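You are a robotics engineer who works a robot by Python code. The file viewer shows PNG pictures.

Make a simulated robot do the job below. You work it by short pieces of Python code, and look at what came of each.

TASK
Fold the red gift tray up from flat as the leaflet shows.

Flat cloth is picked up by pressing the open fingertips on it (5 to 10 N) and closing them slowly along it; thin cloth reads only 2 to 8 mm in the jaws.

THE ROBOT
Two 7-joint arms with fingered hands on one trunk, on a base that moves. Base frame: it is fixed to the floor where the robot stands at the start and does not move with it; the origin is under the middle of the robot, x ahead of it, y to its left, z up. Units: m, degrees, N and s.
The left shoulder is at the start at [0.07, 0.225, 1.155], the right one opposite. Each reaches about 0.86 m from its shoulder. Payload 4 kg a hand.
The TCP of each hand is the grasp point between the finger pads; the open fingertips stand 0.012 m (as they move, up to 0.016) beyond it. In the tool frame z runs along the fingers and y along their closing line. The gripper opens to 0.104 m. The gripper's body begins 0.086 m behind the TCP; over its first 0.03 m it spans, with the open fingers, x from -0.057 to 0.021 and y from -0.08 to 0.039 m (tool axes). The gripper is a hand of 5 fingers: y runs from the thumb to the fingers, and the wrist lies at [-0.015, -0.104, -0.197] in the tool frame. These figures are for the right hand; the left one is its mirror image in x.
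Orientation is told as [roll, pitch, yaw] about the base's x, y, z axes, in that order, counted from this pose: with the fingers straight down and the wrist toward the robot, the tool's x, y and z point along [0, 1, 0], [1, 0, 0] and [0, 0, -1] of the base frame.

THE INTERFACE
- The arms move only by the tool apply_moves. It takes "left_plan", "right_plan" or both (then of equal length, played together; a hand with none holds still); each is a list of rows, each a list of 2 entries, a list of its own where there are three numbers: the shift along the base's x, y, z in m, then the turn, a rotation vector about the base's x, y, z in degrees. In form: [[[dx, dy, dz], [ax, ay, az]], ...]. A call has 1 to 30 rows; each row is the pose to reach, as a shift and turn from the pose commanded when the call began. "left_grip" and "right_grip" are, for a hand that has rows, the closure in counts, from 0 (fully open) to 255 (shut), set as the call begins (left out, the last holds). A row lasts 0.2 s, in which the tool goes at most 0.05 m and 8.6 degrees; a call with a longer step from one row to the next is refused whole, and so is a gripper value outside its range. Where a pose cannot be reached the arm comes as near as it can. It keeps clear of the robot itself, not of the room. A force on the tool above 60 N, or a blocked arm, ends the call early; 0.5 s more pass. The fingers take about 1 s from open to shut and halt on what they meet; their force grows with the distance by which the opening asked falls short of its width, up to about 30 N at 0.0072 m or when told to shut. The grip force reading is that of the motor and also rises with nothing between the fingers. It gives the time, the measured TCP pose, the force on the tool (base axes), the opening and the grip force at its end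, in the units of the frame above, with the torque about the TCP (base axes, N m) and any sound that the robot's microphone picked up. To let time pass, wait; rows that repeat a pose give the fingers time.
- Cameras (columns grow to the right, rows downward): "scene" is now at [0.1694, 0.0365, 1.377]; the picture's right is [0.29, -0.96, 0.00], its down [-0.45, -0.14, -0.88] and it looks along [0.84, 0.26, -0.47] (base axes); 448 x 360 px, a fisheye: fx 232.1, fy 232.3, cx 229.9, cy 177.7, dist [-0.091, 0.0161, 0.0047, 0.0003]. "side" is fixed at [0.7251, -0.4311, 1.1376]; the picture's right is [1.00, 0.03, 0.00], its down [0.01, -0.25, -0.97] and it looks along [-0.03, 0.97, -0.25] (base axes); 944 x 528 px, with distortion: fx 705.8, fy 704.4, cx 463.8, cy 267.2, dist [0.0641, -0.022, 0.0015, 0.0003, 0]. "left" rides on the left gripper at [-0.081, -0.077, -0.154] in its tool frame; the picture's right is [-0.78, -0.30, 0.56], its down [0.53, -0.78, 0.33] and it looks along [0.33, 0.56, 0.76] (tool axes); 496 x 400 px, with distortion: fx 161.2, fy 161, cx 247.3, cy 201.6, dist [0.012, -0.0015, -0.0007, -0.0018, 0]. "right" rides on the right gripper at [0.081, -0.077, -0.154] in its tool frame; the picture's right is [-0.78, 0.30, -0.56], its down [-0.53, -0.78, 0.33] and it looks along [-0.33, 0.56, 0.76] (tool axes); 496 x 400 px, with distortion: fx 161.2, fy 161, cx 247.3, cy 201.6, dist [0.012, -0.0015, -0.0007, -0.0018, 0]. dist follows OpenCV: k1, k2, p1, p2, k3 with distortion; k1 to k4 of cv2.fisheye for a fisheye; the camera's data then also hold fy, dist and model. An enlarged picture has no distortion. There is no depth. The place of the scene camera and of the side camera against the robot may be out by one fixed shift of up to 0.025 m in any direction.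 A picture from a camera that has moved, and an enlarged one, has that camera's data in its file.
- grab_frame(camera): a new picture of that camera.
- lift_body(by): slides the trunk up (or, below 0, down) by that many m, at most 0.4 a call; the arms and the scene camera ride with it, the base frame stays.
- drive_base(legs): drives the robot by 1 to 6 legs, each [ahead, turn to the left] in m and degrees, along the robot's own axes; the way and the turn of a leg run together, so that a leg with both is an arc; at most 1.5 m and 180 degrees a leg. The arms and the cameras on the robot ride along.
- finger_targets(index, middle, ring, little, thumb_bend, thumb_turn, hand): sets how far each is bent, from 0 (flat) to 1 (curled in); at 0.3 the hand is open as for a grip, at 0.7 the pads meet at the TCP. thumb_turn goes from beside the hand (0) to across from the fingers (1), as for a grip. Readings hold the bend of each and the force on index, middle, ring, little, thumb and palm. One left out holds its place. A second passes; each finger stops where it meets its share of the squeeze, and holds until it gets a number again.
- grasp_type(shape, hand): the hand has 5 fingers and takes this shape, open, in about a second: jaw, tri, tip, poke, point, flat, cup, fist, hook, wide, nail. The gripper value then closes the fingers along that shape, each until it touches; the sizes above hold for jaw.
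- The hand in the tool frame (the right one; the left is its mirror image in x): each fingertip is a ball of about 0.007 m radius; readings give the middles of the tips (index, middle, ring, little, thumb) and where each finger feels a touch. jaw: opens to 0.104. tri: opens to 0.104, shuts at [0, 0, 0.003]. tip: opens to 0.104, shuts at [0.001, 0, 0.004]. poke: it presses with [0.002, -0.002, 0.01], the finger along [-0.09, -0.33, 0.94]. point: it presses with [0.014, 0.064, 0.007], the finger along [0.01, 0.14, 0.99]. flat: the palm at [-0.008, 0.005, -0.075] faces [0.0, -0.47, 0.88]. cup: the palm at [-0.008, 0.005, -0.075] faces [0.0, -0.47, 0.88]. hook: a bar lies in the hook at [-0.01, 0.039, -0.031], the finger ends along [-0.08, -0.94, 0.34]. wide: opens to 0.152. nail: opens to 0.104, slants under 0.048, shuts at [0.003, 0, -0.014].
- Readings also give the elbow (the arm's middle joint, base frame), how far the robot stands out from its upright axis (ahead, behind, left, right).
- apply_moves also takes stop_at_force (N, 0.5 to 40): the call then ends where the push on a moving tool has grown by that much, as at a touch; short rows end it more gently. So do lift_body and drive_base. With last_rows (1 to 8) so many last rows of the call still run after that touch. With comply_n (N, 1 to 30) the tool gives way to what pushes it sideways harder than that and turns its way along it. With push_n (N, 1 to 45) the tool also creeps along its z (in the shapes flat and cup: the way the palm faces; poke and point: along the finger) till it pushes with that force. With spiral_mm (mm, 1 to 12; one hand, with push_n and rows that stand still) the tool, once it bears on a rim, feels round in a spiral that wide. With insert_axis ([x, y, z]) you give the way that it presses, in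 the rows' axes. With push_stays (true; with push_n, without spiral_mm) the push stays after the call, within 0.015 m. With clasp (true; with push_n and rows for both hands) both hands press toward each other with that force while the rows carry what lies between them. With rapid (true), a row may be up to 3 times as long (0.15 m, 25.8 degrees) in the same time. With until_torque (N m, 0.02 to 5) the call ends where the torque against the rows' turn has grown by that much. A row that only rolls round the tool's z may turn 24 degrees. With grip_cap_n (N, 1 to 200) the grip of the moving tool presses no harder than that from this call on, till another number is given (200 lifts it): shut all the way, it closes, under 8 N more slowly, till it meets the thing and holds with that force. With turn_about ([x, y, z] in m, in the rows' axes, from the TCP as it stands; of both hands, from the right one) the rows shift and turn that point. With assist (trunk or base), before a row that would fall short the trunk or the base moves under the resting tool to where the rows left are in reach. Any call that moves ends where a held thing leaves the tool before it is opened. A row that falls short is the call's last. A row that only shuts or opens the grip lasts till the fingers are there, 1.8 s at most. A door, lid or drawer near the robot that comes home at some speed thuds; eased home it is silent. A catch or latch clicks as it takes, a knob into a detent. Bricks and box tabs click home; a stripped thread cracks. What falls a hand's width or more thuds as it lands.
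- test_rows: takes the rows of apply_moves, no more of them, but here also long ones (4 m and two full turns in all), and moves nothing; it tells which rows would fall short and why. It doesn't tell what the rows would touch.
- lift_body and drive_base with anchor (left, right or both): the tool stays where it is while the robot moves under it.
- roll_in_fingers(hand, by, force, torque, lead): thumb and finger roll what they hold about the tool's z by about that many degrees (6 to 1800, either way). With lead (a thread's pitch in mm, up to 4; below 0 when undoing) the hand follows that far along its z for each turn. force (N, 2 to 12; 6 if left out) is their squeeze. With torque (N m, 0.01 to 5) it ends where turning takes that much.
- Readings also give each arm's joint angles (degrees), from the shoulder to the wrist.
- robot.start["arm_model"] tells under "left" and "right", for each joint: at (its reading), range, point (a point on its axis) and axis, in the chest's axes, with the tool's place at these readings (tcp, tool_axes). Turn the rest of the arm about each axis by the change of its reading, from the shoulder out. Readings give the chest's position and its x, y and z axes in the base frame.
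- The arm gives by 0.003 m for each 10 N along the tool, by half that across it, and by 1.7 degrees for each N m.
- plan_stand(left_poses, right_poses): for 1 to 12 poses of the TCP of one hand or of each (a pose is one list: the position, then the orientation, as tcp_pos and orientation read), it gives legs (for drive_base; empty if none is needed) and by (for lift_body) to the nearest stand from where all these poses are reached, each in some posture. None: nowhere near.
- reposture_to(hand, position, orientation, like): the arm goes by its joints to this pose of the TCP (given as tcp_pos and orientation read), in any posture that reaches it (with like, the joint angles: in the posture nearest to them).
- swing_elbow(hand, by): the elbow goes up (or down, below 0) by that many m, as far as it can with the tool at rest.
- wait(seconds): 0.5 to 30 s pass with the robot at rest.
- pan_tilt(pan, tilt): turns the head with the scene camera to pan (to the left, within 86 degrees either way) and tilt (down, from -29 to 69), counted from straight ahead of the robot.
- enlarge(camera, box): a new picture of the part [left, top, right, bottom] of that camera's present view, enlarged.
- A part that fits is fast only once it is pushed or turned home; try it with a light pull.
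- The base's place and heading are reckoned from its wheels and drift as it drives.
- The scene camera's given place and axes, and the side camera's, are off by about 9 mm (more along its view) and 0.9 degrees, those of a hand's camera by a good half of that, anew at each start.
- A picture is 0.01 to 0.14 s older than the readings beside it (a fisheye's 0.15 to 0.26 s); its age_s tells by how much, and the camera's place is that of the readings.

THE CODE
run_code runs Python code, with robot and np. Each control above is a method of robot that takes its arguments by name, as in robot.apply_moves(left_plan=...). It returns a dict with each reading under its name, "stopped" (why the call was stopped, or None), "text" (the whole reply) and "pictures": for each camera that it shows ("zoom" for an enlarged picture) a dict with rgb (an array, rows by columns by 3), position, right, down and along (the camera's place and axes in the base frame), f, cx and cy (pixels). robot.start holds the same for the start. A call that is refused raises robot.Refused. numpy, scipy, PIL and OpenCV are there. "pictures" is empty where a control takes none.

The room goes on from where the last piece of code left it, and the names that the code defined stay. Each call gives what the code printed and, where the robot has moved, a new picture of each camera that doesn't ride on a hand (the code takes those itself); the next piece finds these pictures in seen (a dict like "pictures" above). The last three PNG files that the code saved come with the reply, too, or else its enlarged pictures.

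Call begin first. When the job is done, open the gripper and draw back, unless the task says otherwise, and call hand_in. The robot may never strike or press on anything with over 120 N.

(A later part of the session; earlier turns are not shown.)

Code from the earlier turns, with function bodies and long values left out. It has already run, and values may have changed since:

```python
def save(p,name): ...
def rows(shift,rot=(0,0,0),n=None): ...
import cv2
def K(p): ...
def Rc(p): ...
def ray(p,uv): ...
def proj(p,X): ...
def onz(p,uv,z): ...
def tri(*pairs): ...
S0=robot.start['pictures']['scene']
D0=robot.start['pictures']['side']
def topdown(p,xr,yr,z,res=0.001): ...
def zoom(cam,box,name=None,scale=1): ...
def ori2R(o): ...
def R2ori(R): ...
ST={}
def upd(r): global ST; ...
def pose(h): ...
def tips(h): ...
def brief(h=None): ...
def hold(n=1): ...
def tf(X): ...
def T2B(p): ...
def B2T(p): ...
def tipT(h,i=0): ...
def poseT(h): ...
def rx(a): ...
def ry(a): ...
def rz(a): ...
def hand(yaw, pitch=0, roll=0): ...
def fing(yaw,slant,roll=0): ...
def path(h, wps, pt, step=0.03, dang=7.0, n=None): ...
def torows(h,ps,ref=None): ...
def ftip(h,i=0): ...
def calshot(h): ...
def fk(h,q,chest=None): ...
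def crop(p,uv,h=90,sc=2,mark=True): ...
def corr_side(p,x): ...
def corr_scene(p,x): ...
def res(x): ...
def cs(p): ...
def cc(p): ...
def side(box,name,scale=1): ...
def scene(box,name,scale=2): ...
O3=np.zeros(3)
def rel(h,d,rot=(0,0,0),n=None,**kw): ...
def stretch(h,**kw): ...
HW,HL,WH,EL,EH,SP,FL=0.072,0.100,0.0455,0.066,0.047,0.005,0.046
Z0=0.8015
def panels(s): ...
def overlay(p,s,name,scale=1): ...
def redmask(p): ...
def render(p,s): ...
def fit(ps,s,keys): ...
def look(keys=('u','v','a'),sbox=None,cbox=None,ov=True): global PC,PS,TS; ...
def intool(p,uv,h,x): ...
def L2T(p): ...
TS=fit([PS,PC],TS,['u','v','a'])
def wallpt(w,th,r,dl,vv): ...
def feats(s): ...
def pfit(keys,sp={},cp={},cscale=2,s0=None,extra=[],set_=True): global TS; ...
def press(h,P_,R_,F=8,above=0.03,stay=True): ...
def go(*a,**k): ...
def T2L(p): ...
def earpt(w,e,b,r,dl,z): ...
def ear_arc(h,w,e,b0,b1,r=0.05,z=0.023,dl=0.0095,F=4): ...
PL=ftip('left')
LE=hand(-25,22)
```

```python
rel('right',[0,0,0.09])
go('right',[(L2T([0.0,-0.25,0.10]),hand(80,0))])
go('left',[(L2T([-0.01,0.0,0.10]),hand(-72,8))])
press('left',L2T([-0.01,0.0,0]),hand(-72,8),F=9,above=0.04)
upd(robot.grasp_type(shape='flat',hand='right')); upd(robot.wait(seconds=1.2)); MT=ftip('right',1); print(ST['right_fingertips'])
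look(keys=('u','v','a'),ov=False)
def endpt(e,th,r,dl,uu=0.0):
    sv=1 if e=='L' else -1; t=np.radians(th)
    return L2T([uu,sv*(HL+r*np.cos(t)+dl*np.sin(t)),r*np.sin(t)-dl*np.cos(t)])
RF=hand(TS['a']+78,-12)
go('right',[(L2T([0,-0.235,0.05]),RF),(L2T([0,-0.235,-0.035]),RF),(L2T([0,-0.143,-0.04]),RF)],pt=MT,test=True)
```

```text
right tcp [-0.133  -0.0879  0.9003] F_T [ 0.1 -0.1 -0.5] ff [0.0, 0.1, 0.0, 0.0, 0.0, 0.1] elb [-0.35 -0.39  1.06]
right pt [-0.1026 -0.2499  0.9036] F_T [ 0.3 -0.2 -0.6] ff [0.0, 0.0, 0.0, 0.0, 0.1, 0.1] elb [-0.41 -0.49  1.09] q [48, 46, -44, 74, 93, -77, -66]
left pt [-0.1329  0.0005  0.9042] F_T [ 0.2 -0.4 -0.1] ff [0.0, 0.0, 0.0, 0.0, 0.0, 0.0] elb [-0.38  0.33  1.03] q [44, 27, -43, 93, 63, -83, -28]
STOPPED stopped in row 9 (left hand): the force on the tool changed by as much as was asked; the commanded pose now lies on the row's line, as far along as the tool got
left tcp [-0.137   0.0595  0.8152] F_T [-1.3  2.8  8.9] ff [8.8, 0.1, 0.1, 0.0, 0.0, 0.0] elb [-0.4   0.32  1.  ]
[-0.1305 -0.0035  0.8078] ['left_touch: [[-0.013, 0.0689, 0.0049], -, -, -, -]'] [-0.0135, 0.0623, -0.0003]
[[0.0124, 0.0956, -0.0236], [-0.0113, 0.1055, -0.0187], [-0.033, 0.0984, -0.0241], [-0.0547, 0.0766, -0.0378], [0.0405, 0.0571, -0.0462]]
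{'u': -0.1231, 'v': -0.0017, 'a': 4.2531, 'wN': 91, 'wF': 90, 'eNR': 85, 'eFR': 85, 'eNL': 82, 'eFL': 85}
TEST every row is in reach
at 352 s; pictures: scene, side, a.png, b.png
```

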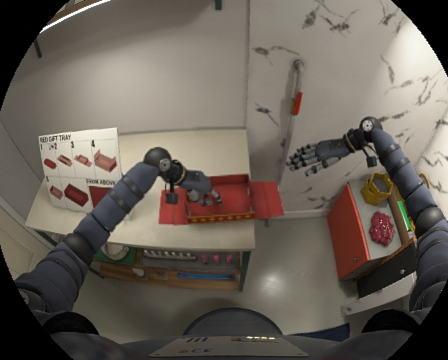

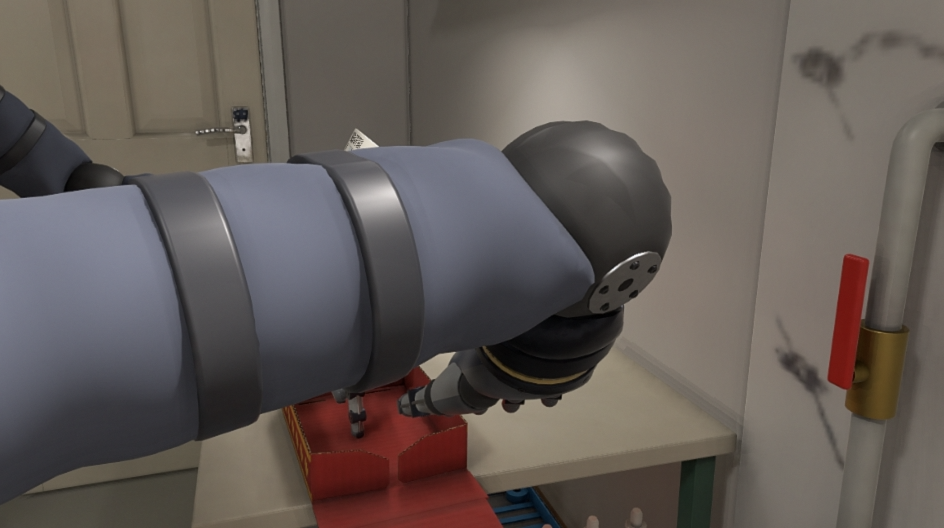

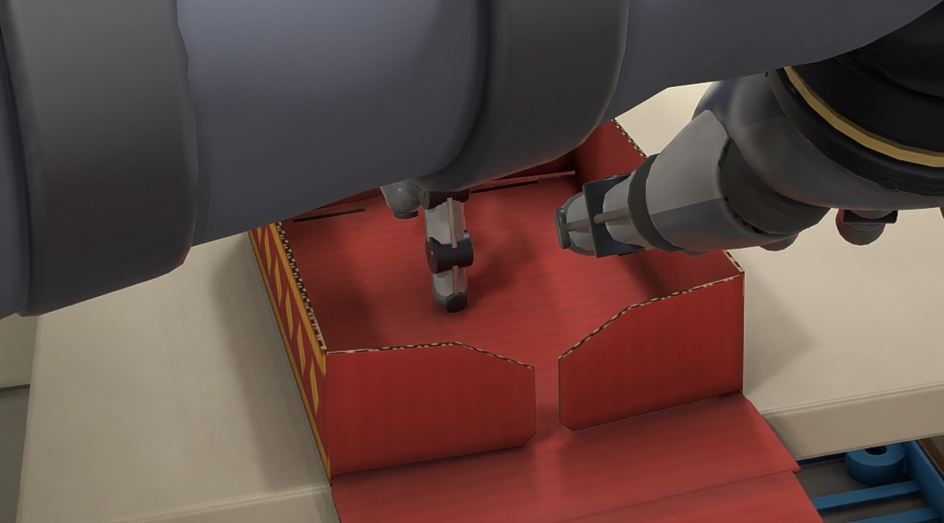

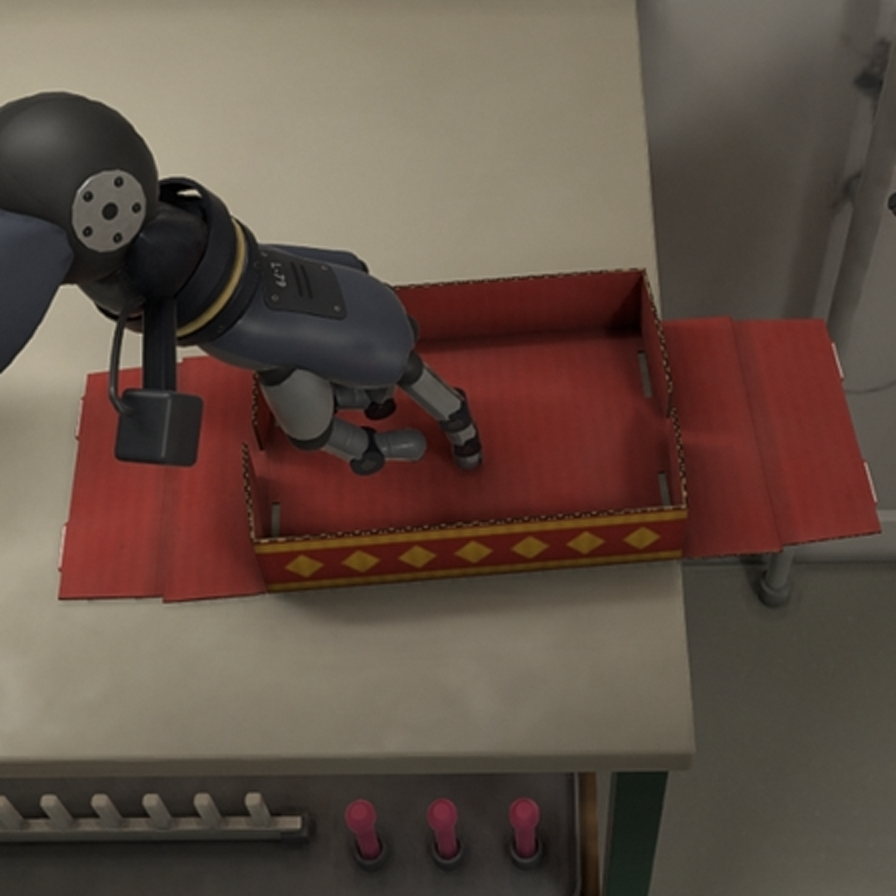

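```python
p=cc(seen['scene'])
print(B2T(onz(p,[(343,279),(332,213),(349,312)],0.0)))
X,e=tri((cc(S0),(345,247)),(p,(352,175))); print(B2T(X),e)
z=scene([300,150,448,330],'a.png',2)
```

```text
[[-0.2674 -0.7793  0.    ]
 [ 0.2629 -0.7962  0.    ]
 [-0.52   -0.7957  0.    ]]
[ 1.1621 -1.5962 -0.6831] [0.0262, 0.0262]
at 352 s; pictures: a.png
```

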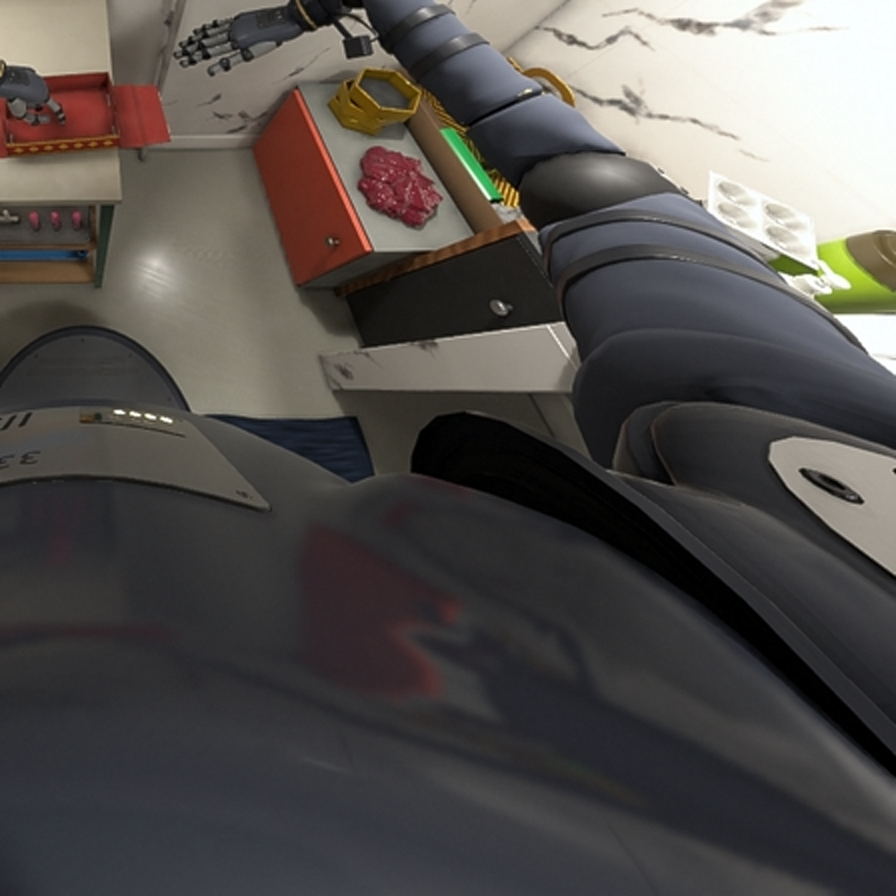

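```python
go('right',[(L2T([0,-0.225,0.05]),RF),(L2T([0,-0.225,-0.035]),RF)],pt=MT)
go('right',[(L2T([0,-0.145,-0.04]),RF)],pt=MT,step=0.012)
go('right',[(L2T([0,-0.143,-0.01]),RF)]+[(endpt('R',th,0.037,0.009),None) for th in range(10,71,6)],pt=MT,step=0.005,stop_at_force=7)
print(T2L(B2T(tips('right'))))
TS['ER']=70; look(keys=None)
```

```text
right pt [-0.1078 -0.2263  0.7663] F_T [0.5 0.2 0.8] ff [0.0, 0.0, 0.0, 0.0, 0.0, 0.0] elb [-0.42 -0.44  1.02] q [35, 34, -38, 44, 102, -72, -103]
right pt [-0.1124 -0.146   0.7607] F_T [ 0.4  0.4 -0.5] ff [0.2, 0.0, 0.1, 0.0, 0.0, 0.0] elb [-0.43 -0.43  1.  ] q [32, 32, -41, 56, 99, -64, -92]
right pt [-0.1117 -0.123   0.8342] F_T [-0.9 -1.6 -0.6] ff [0.1, 1.5, 0.1, 0.0, 0.0, 0.0] elb [-0.43 -0.45  1.02] q [33, 38, -43, 73, 97, -63, -77]
[[-0.0223 -0.1258  0.0372]
 [ 0.0015 -0.1209  0.034 ]
 [ 0.0218 -0.1343  0.0364]
 [ 0.0378 -0.1626  0.0451]
 [-0.0596 -0.1625  0.0496]]
{'u': -0.1231, 'v': -0.0017, 'a': 4.2531, 'wN': 91, 'wF': 90, 'eNR': 85, 'eFR': 85, 'eNL': 82, 'eFL': 85, 'ER': 70}
at 360 s; pictures: scene, side, a.png, b.png
```

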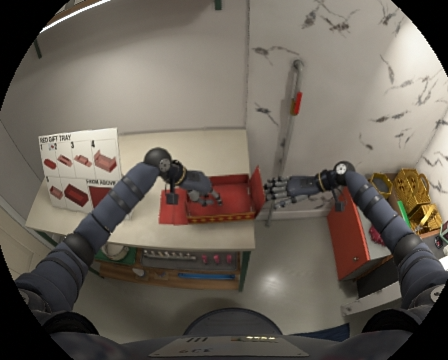

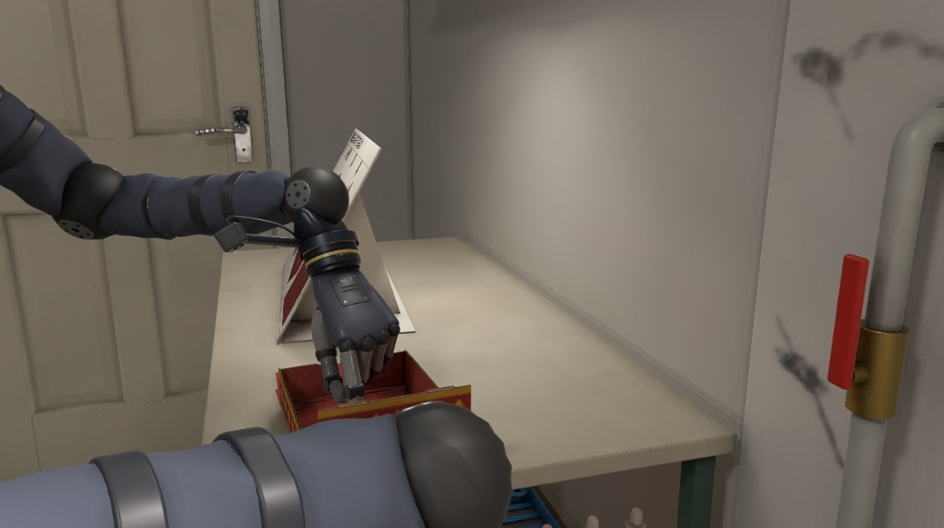

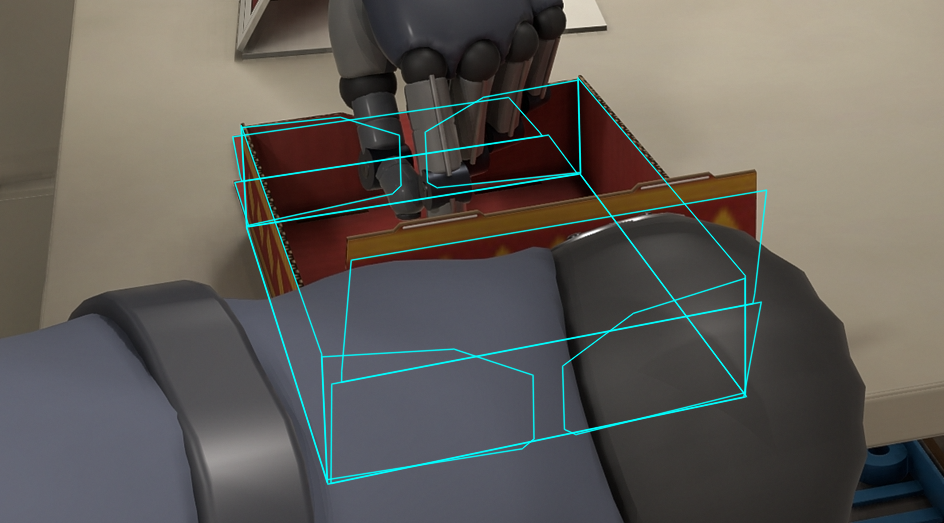

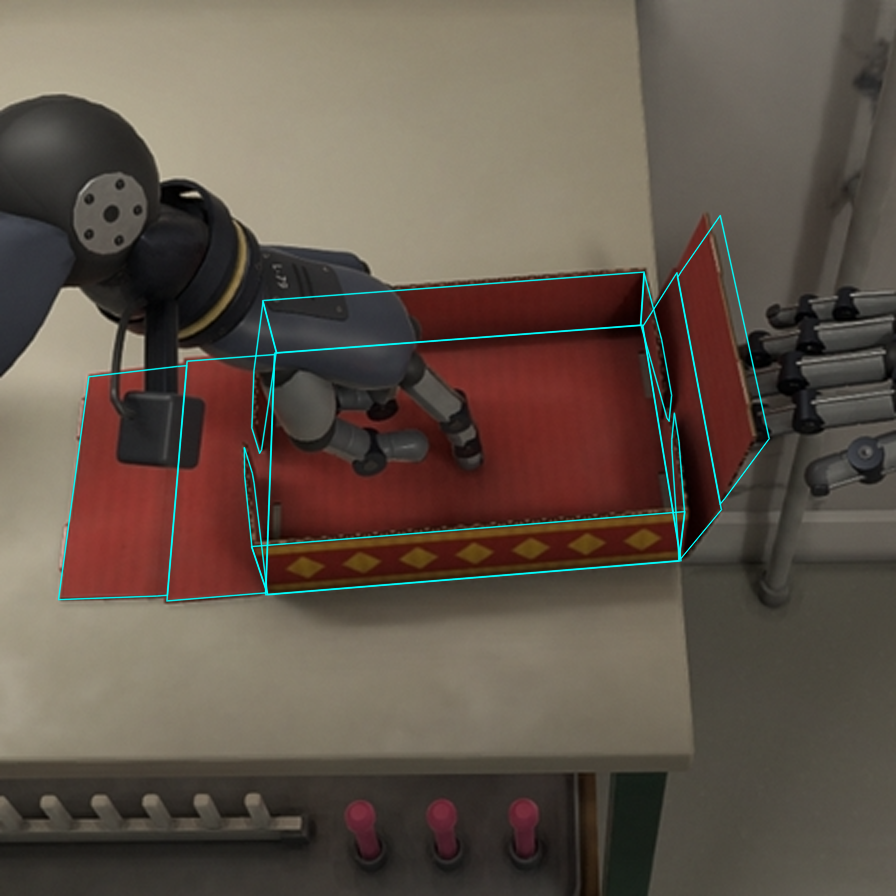

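```python
go('right',[(endpt('R',th,0.034,0.009),None) for th in (76,82,88,94)],pt=MT,step=0.0015,stop_at_force=2.5)
print(T2L(B2T(tips('right'))))
upd(robot.wait(seconds=2)); brief()
TS['ER']=90; look(keys=None,ov=False); save(cv2.resize(PC['rgb'],None,fx=2,fy=2,interpolation=cv2.INTER_CUBIC),'c.png')
go('right',[(L2T([0,-0.15,0.02]),None),(L2T([0,-0.2,0.02]),None),(L2T([0,-0.24,0.06]),None)],pt=MT,step=0.012)
TS['ER']=55; look(keys=None)
```

```text
right pt [-0.1154 -0.1136  0.8364] F_T [ 1.4 -0.8  0.1] ff [0.0, 1.6, 0.1, 0.0, 0.0, 0.0] elb [-0.44 -0.45  1.02] q [32, 37, -43, 74, 97, -62, -75]
STOPPED stopped in row 10 (right hand): the force on the tool changed by as much as was asked; the commanded pose now lies on the row's line, as far along as the tool got
[[-0.0253 -0.1162  0.0394]
 [-0.0011 -0.1117  0.0342]
 [ 0.0188 -0.1248  0.0386]
 [ 0.0348 -0.1531  0.0472]
 [-0.0627 -0.1528  0.0515]]
left [0.5715, 0.2596, 0.8155] [-0.1, 7.0, -53.1] F [-0.5, 0.9, 8.3] ff [9.4, 0.0, 0.1, 0.0, 0.0, 0.1] op 0.0
right [0.6544, 0.0033, 0.7953] [0.3, -12.2, 100.4] F [1.2, -2.4, -1.3] ff [0.0, 2.9, 0.0, 0.1, 0.0, 0.0] op 0.0001
  > left_touch: [[-0.0145, 0.068, 0.0052], -, -, -, -]
  > right_touch: [-, [-0.0061, 0.1145, -0.0189], -, -, -]
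{'u': -0.1231, 'v': -0.0017, 'a': 4.2531, 'wN': 91, 'wF': 90, 'eNR': 85, 'eFR': 85, 'eNL': 82, 'eFL': 85, 'ER': 90}
right pt [-0.1052 -0.2405  0.8613] F_T [1.1 0.1 0.7] ff [0.0, 0.0, 0.0, 0.0, 0.1, 0.0] elb [-0.44 -0.49  1.05] q [35, 44, -36, 63, 104, -75, -88]
{'u': -0.1231, 'v': -0.0017, 'a': 4.2531, 'wN': 91, 'wF': 90, 'eNR': 85, 'eFR': 85, 'eNL': 82, 'eFL': 85, 'ER': 55}
at 368 s; pictures: scene, side, c.png, a.png, b.png
```

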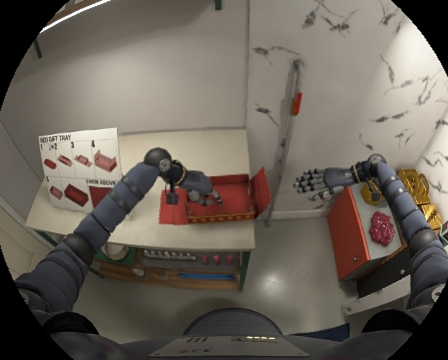

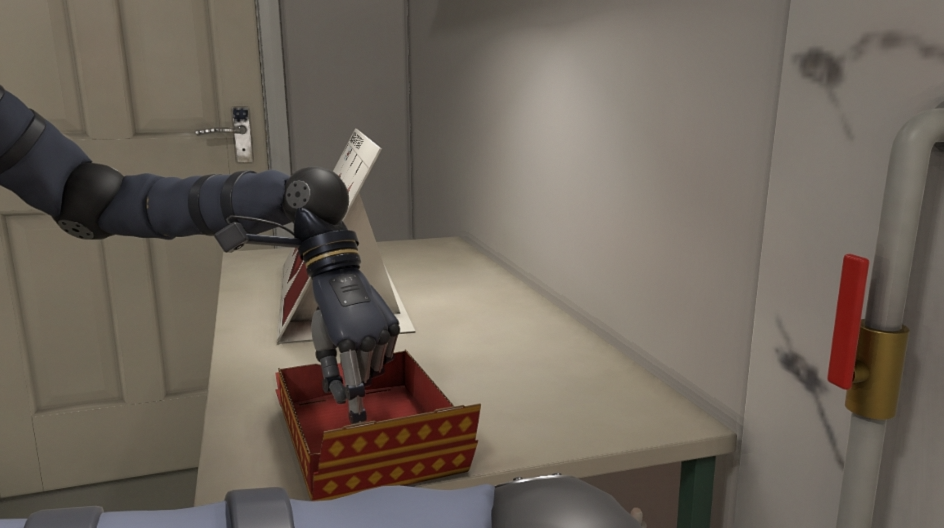

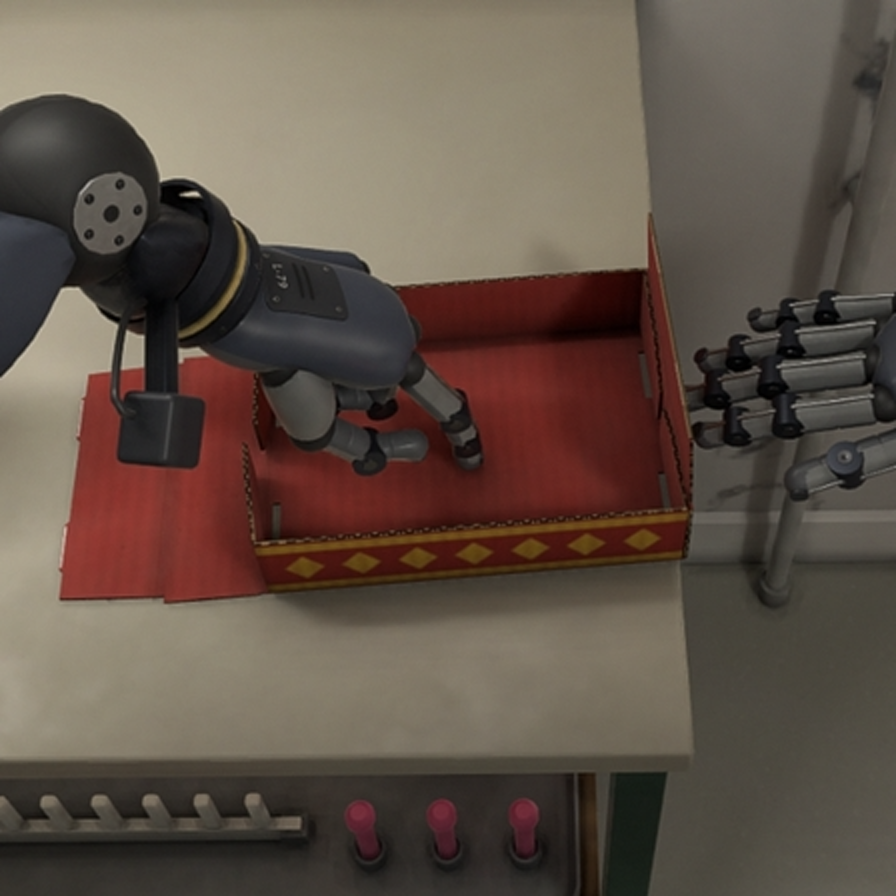

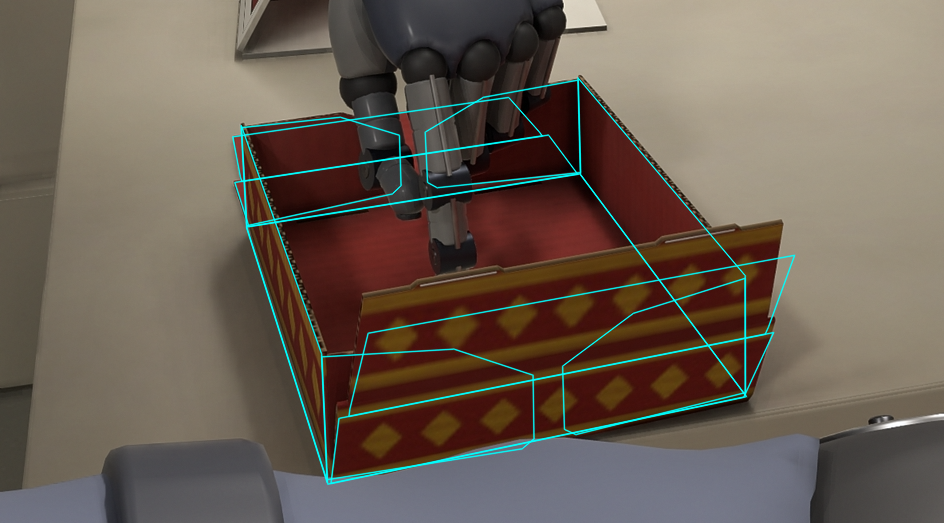

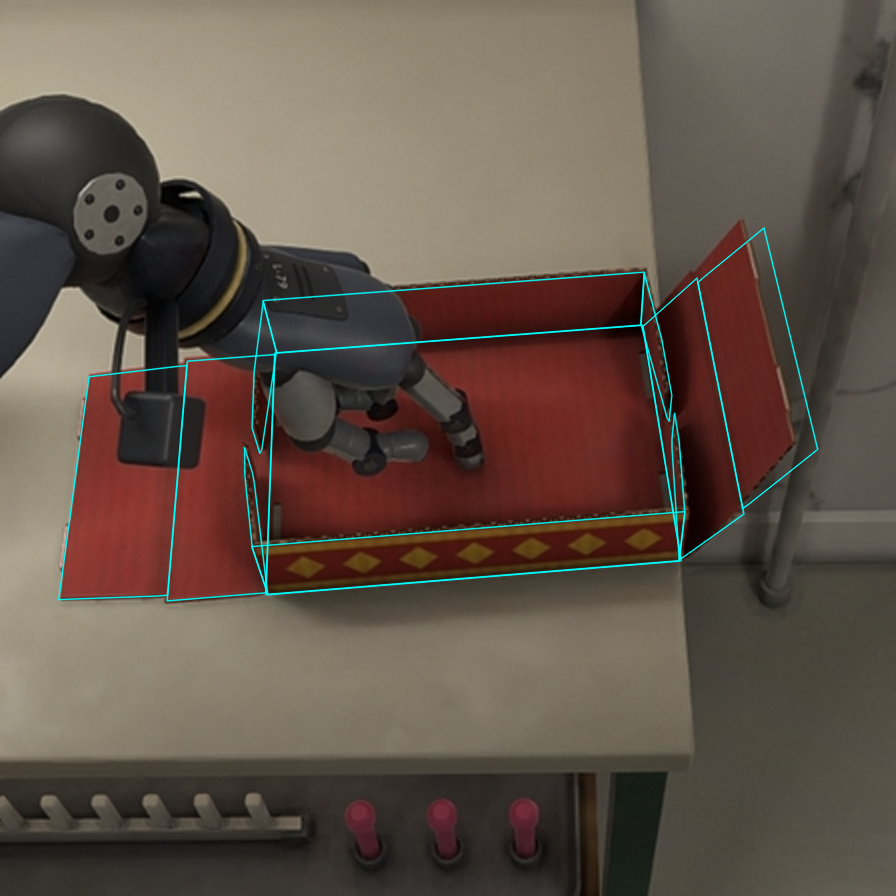

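```python
TS.update(ER=58,fR=10)
go('right',[(L2T([-0.03,-0.22,0.14]),hand(50,0))],pt=MT)
upd(robot.grasp_type(shape='jaw',hand='right'))
JAW={}
for g in [0,100,130,150,170,190,210,230,255]:
    upd(robot.apply_moves(right_plan=hold(2),right_grip=g)); upd(robot.wait(seconds=0.5))
    JAW[g]=np.array(ST['right_fingertips']); print(g,ST['right_opening'],ST['right_fingertips'])
upd(robot.apply_moves(right_plan=hold(2),right_grip=165))
```

```text
right pt [-0.136  -0.2222  0.9416] F_T [-0.6  0.1  0.4] ff [0.1, 0.1, 0.0, 0.1, 0.1, 0.0] elb [-0.52 -0.56  1.13] q [25, 68, -37, 117, 76, -53, -14]
0 0.0982 [[0.0068, 0.0572, 0.0036], [-0.0111, 0.0586, 0.0035], [-0.028, 0.0599, -0.0001], [-0.044, 0.0581, -0.0197], [0.0005, -0.0601, 0.0021]]
100 0.0639 [[0.006, 0.0387, 0.004], [-0.0107, 0.0394, 0.0039], [-0.0279, 0.0396, 0.0], [-0.0419, 0.0405, -0.0119], [0.0002, -0.0397, 0.0035]]
130 0.0504 [[0.0061, 0.0321, 0.0039], [-0.0111, 0.0328, 0.004], [-0.0285, 0.0333, 0.0005], [-0.0422, 0.0349, -0.0118], [-0.0006, -0.0341, 0.0035]]
150 0.0416 [[0.0056, 0.0275, 0.0037], [-0.0115, 0.029, 0.0039], [-0.0282, 0.0296, 0.0001], [-0.0416, 0.0316, -0.0127], [0.0, -0.0289, 0.0028]]
170 0.0351 [[0.006, 0.0241, 0.004], [-0.0115, 0.0244, 0.0037], [-0.0273, 0.0253, 0.0004], [-0.0423, 0.0274, -0.0124], [0.0, -0.0248, 0.0029]]
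190 0.026 [[0.0052, 0.0208, 0.0042], [-0.0117, 0.0198, 0.0038], [-0.0275, 0.0207, -0.0001], [-0.0426, 0.0227, -0.0115], [0.0004, -0.0215, 0.0031]]
210 0.0185 [[0.0065, 0.0159, 0.0042], [-0.0107, 0.0164, 0.0032], [-0.0264, 0.0171, -0.0004], [-0.0425, 0.0193, -0.012], [0.0004, -0.0172, 0.0033]]
230 0.0105 [[0.0058, 0.0109, 0.0037], [-0.0108, 0.0122, 0.0043], [-0.0268, 0.0124, 0.0001], [-0.0422, 0.0143, -0.0117], [-0.0006, -0.0128, 0.0032]]
255 0.0002 [[0.0065, 0.0048, 0.0042], [-0.0127, 0.0004, 0.0028], [-0.0264, 0.0036, 0.0002], [-0.0433, 0.0044, -0.0124], [-0.0024, 0.0029, 0.0005]]
at 386 s; pictures: scene, side
```

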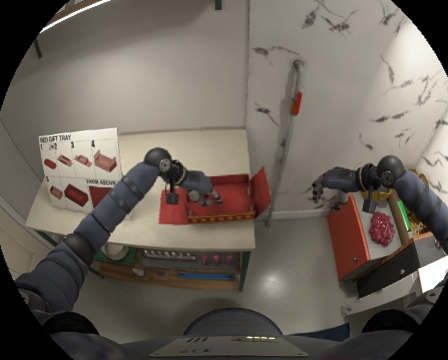

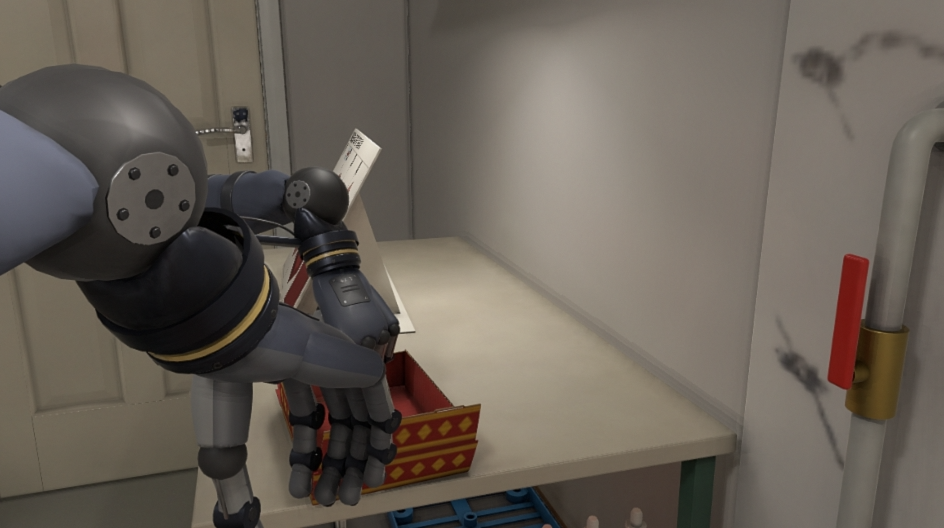

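```python
rel('left',[0,0,0.09])
go('left',[((-0.22,0.17,0.96),hand(-40,10))])
look(keys=('u','v','a'),ov=False)
RP=hand(TS['a'],0)
go('right',[(L2T([-0.072,-0.10,0.15]),hand(20,0)),(L2T([-0.072,0.01,0.12]),RP),(L2T([-0.072,0.01,0.06]),RP)],pt=O3)
go('right',[(L2T([-0.072,0.01,0.031]),RP)],pt=O3,step=0.006,stop_at_force=3)
print(T2L(B2T(tips('right'))))
```

```text
left tcp [-0.138   0.0596  0.8999] F_T [ 0.1 -0.1  0.6] ff [0.0, 0.0, 0.0, 0.0, 0.0, 0.0] elb [-0.38  0.33  1.03]
left pt [-0.2209  0.1716  0.9599] F_T [-1.3 -0.4  0.3] ff [0.0, 0.0, 0.0, 0.0, 0.1, 0.0] elb [-0.52  0.48  1.09] q [21, 61, -21, 129, 67, -81, 5]
{'u': -0.1222, 'v': -0.0023, 'a': 4.5544, 'wN': 91, 'wF': 90, 'eNR': 85, 'eFR': 85, 'eNL': 82, 'eFL': 85, 'ER': 58, 'fR': 10}
right pt [-0.195   0.0009  0.8617] F_T [-0.3 -0.1 -0.5] ff [0.0, 0.0, 0.1, 0.1, 0.0, 0.1] elb [-0.39 -0.3   0.98] q [36, 11, -65, 105, 5, -92, 62]
right pt [-0.1942  0.0031  0.8307] F_T [ 1.  -0.8 -0.3] ff [0.1, 0.0, 0.1, 0.0, 0.1, 0.0] elb [-0.41 -0.31  0.97] q [33, 11, -66, 101, 2, -88, 63]
[[-0.0466  0.0166  0.0251]
 [-0.0466 -0.0003  0.0255]
 [-0.0457 -0.0159  0.0285]
 [-0.0434 -0.031   0.041 ]
 [-0.0983  0.0105  0.0265]]
at 395 s; pictures: scene, side, a.png, b.png
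```

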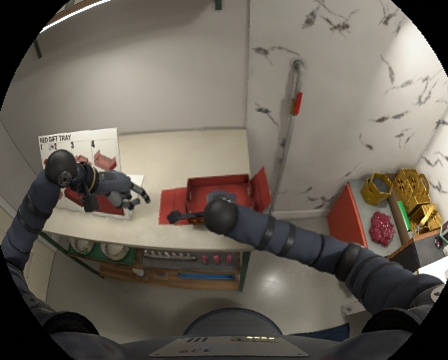

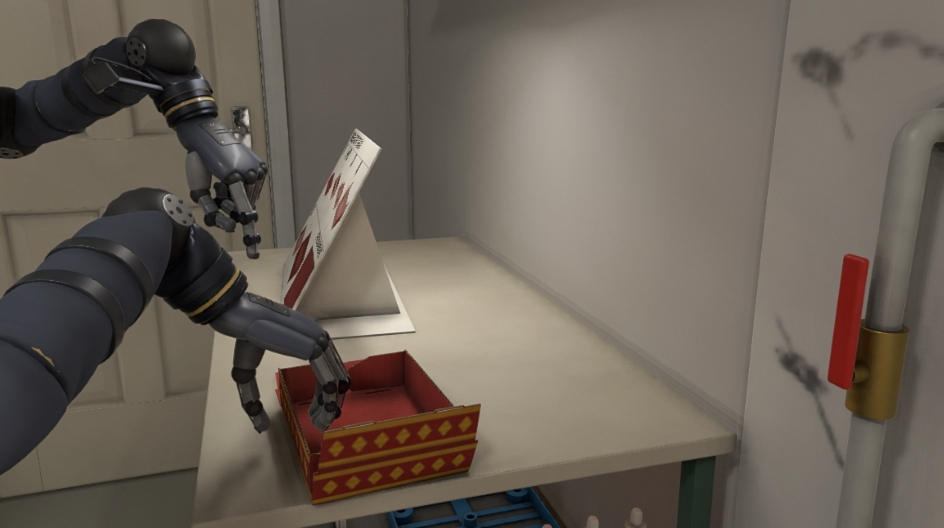

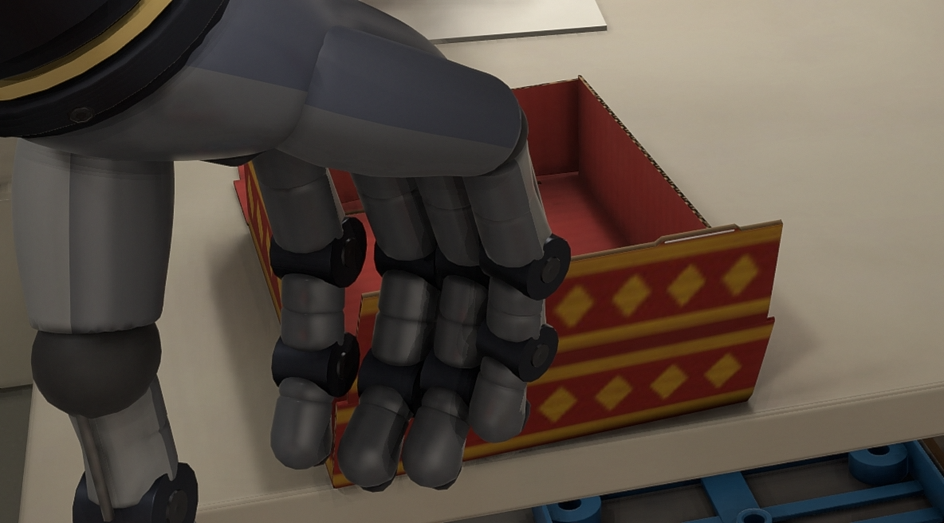

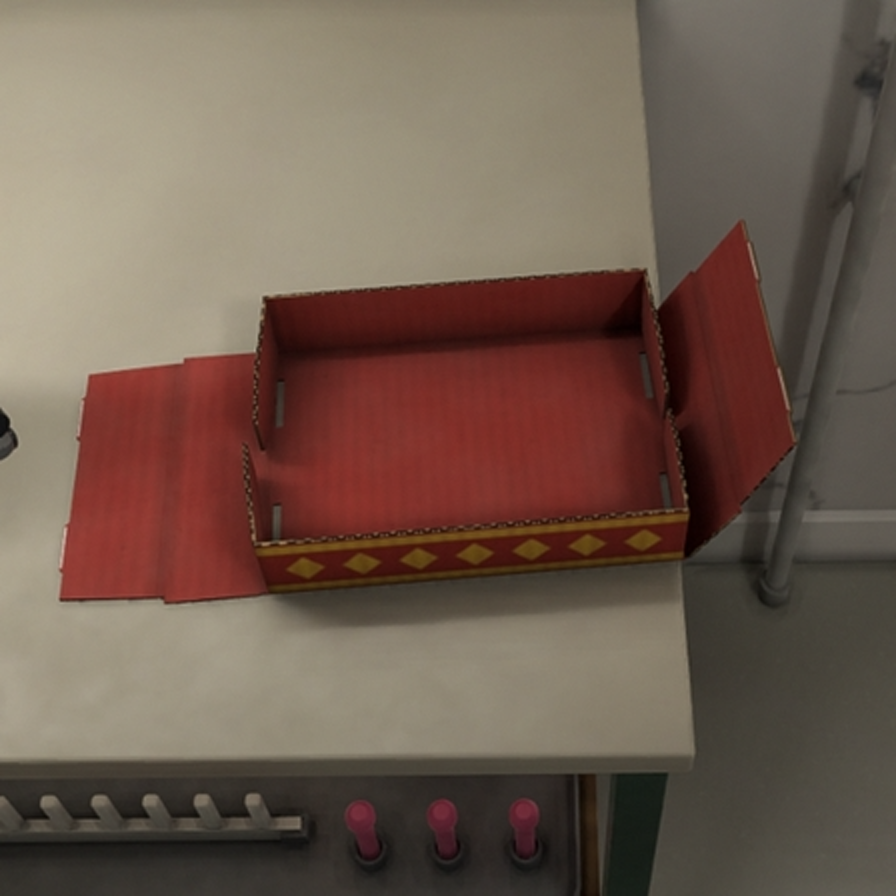

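```python
upd(robot.apply_moves(right_plan=hold(8),right_grip=255,grip_cap_n=6)); upd(robot.wait(seconds=0.6)); brief('right'); print(T2L(B2T(tips('right'))))
def carry(h,target,step=0.012,dang=5,dz=0.001):
    p,R=poseT(h); ctr=np.array([TS['u'],TS['v'],Z0]); pt=(ctr-p)@R
    da=target[2]-TS['a']
    go(h,[(np.array([target[0],target[1],Z0+dz]),rz(da)@R)],pt=pt,step=step,dang=dang)
    TS.update(u=target[0],v=target[1],a=target[2])
carry('right',(-0.14,0.0,45))
look(keys=None)
```

```text
right [0.5353, 0.1892, 0.8309] [-0.1, -0.2, 23.2] F [-0.7, -0.6, -0.3] ff [3.8, 0.8, 0.8, 0.0, 5.3, 0.0] op 0.0001
  > right_touch: [[0.0052, 0.0016, 0.0032], [-0.0096, -0.0009, 0.0022], [-0.0272, -0.0027, 0.0007], -, [0.0005, -0.0023, 0.0022]]
[[-0.0649  0.0168  0.0258]
 [-0.0651  0.002   0.0263]
 [-0.068  -0.0161  0.0287]
 [-0.0696 -0.0321  0.0418]
 [-0.0787  0.0126  0.0263]]
right pt [-0.1402 -0.001   0.8035] F_T [ 0.4 -0.1 -0.9] ff [3.8, 0.8, 0.8, 0.0, 5.4, 0.1] elb [-0.4  -0.41  1.02] q [40, 29, -69, 107, 32, -60, 27]
{'u': -0.14, 'v': 0.0, 'a': 45, 'wN': 91, 'wF': 90, 'eNR': 85, 'eFR': 85, 'eNL': 82, 'eFL': 85, 'ER': 58, 'fR': 10}
at 401 s; pictures: scene, side, a.png, b.png
```

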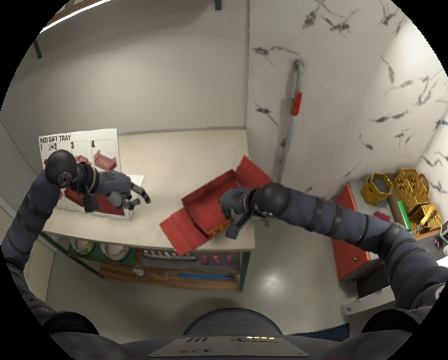

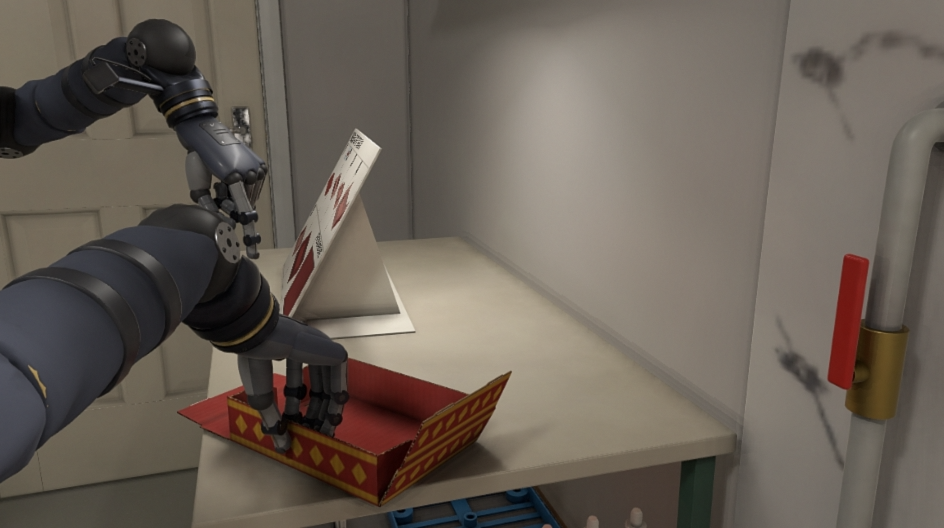

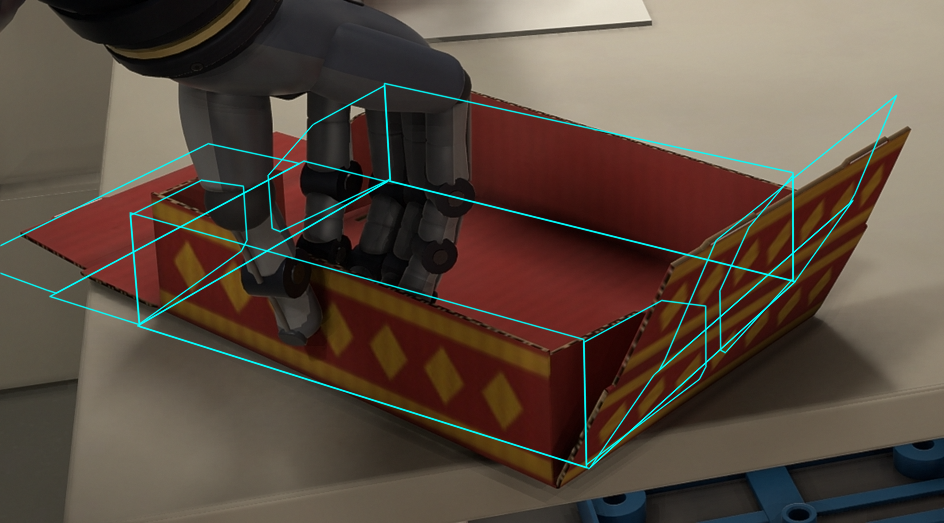

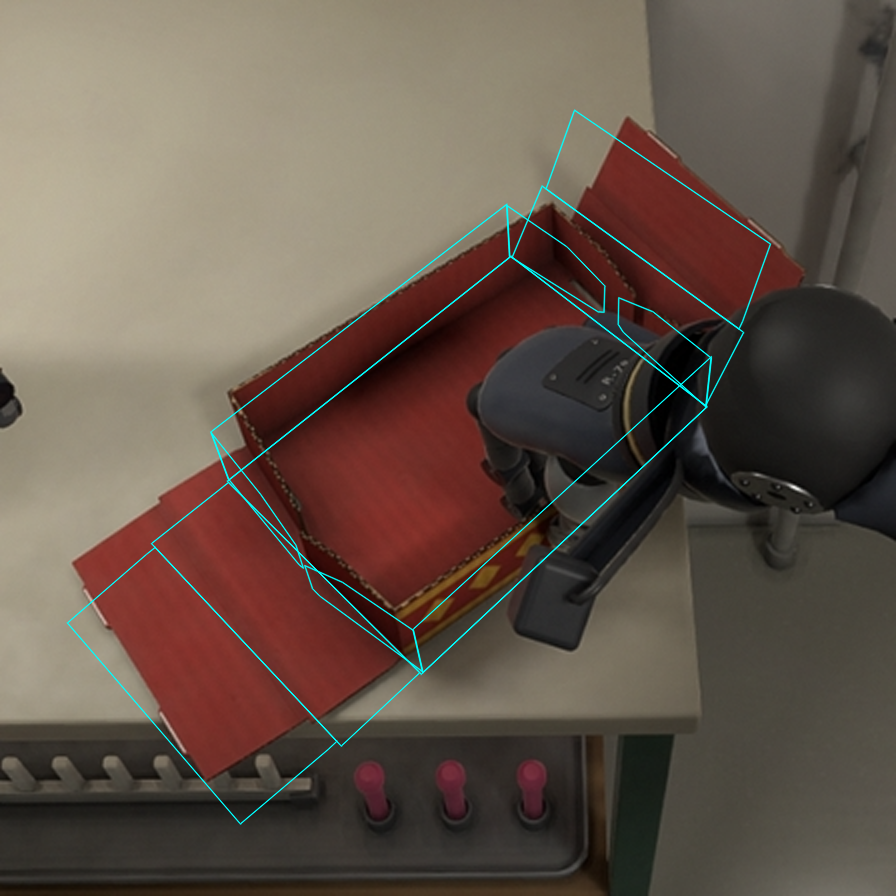

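```python
pfit(['u','v','a'],sp={'wNR':(550,351),'wNL':(150,196)},cp={'wNL':(396,609),'wFL':(230,392),'wFR':(554,204)})
carry('right',(-0.168,0.005,90),dz=0)
look(keys=None)
```

```text
{'u': -0.1354, 'v': -0.0081, 'a': 36.9694, 'wN': 91, 'wF': 90, 'eNR': 85, 'eFR': 85, 'eNL': 82, 'eFL': 85, 'ER': 58, 'fR': 10} res mm [-0.   2.8  1.4  1.2 -1.   0.9  0.   0.5 -0.7 -1. ]
right pt [-0.1701  0.0047  0.8017] F_T [-0.1  0.1  0.3] ff [3.8, 0.9, 0.6, 0.0, 5.3, 0.0] elb [-0.35 -0.41  1.07] q [55, 29, -75, 85, 89, -58, -53]
{'u': -0.168, 'v': 0.005, 'a': 90, 'wN': 91, 'wF': 90, 'eNR': 85, 'eFR': 85, 'eNL': 82, 'eFL': 85, 'ER': 58, 'fR': 10}
at 403 s; pictures: scene, side, a.png, b.png
```

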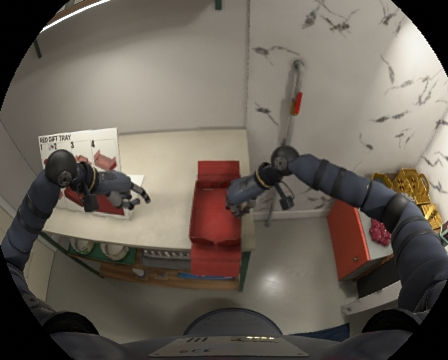

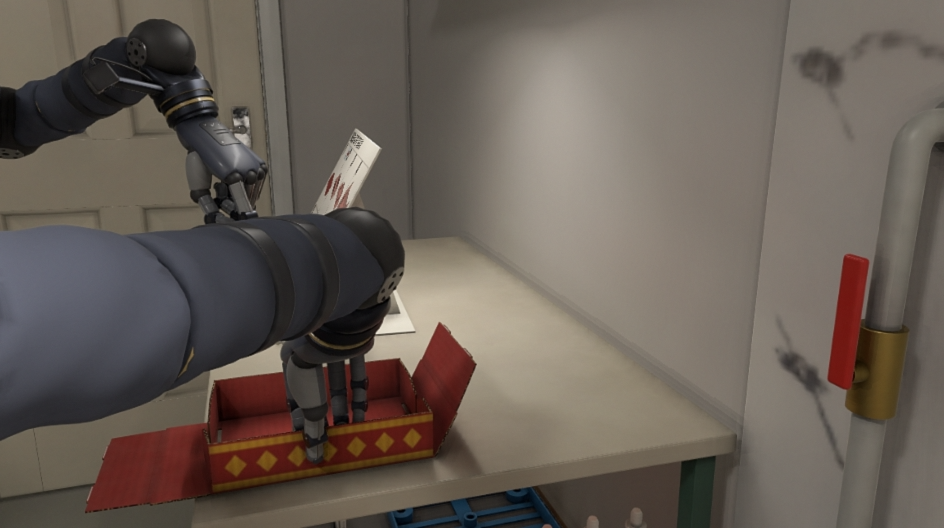

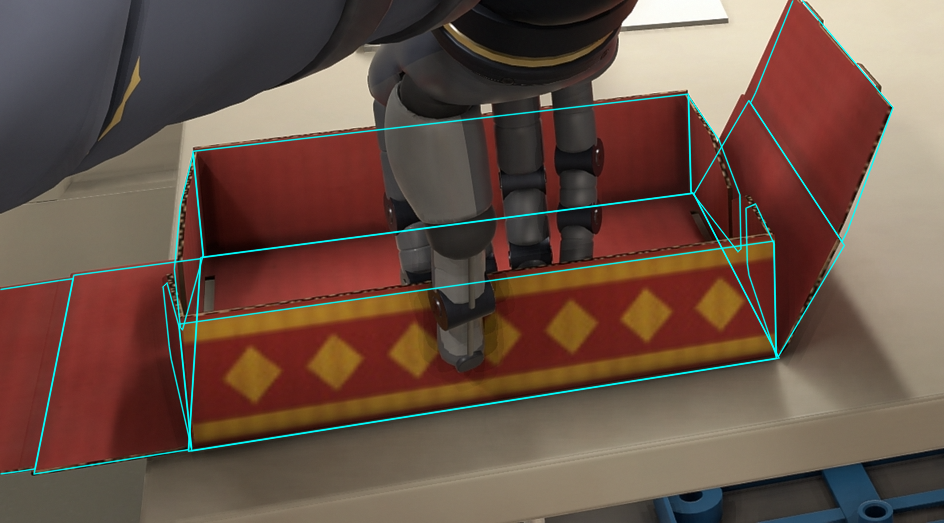

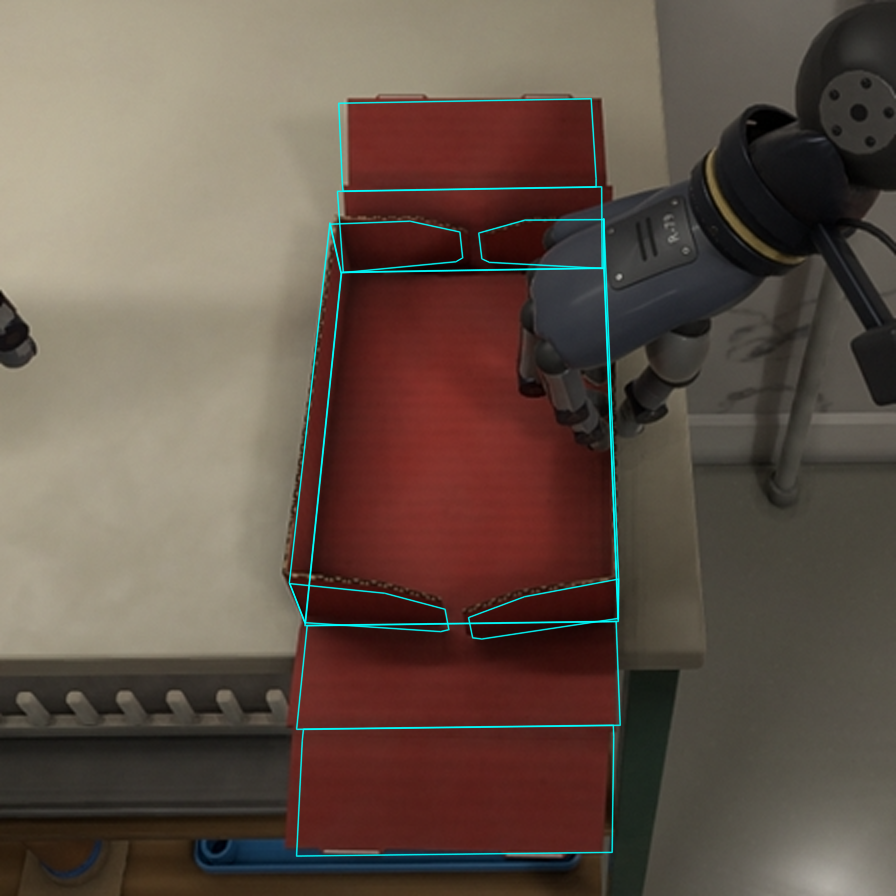

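```python
upd(robot.apply_moves(right_plan=hold(5),right_grip=175))
rel('right',[0,0,0.09])
go('right',[((-0.22,-0.2,0.94),hand(50,0))],pt=O3)
def look(keys=('u','v','a'),sbox=None,cbox=None,ov=True):
    global TS,PS,PC
    ctr=T2B([TS['u'],TS['v'],0.82])
    if sbox is None:
        uv=proj(cs(D0),ctr)[0]; l=int(max(0,uv[0]-215)); sbox=[l,528-232,l+415,528]
    if cbox is None:
        pc=cc(robot.grab_frame(camera='scene')['pictures']['scene']); uv=proj(pc,ctr)[0]; cbox=[uv[0]-65,uv[1]-65,uv[0]+65,uv[1]+65]
    PS=side(sbox,'a.png'); PC=scene(cbox,'b.png')
    if keys: TS=fit([PS,PC],TS,list(keys))
    print(TS)
    if ov: overlay(PS,TS,'a.png'); overlay(PC,TS,'b.png',2)
look(keys=None,ov=False)
```

```text
right tcp [-0.1797 -0.0673  0.9227] F_T [0.6 0.5 0.2] ff [0.0, 0.0, 0.0, 0.0, 0.0, 0.0] elb [-0.34 -0.42  1.1 ]
right pt [-0.2203 -0.1995  0.9404] F_T [-0.7  0.7  0. ] ff [0.0, 0.1, 0.0, 0.1, 0.0, 0.0] elb [-0.45 -0.54  1.14] q [53, 62, -68, 124, 65, -53, 10]
{'u': -0.168, 'v': 0.005, 'a': 90, 'wN': 91, 'wF': 90, 'eNR': 85, 'eFR': 85, 'eNL': 82, 'eFL': 85, 'ER': 58, 'fR': 10}
at 408 s; pictures: scene, side, a.png, b.png
```

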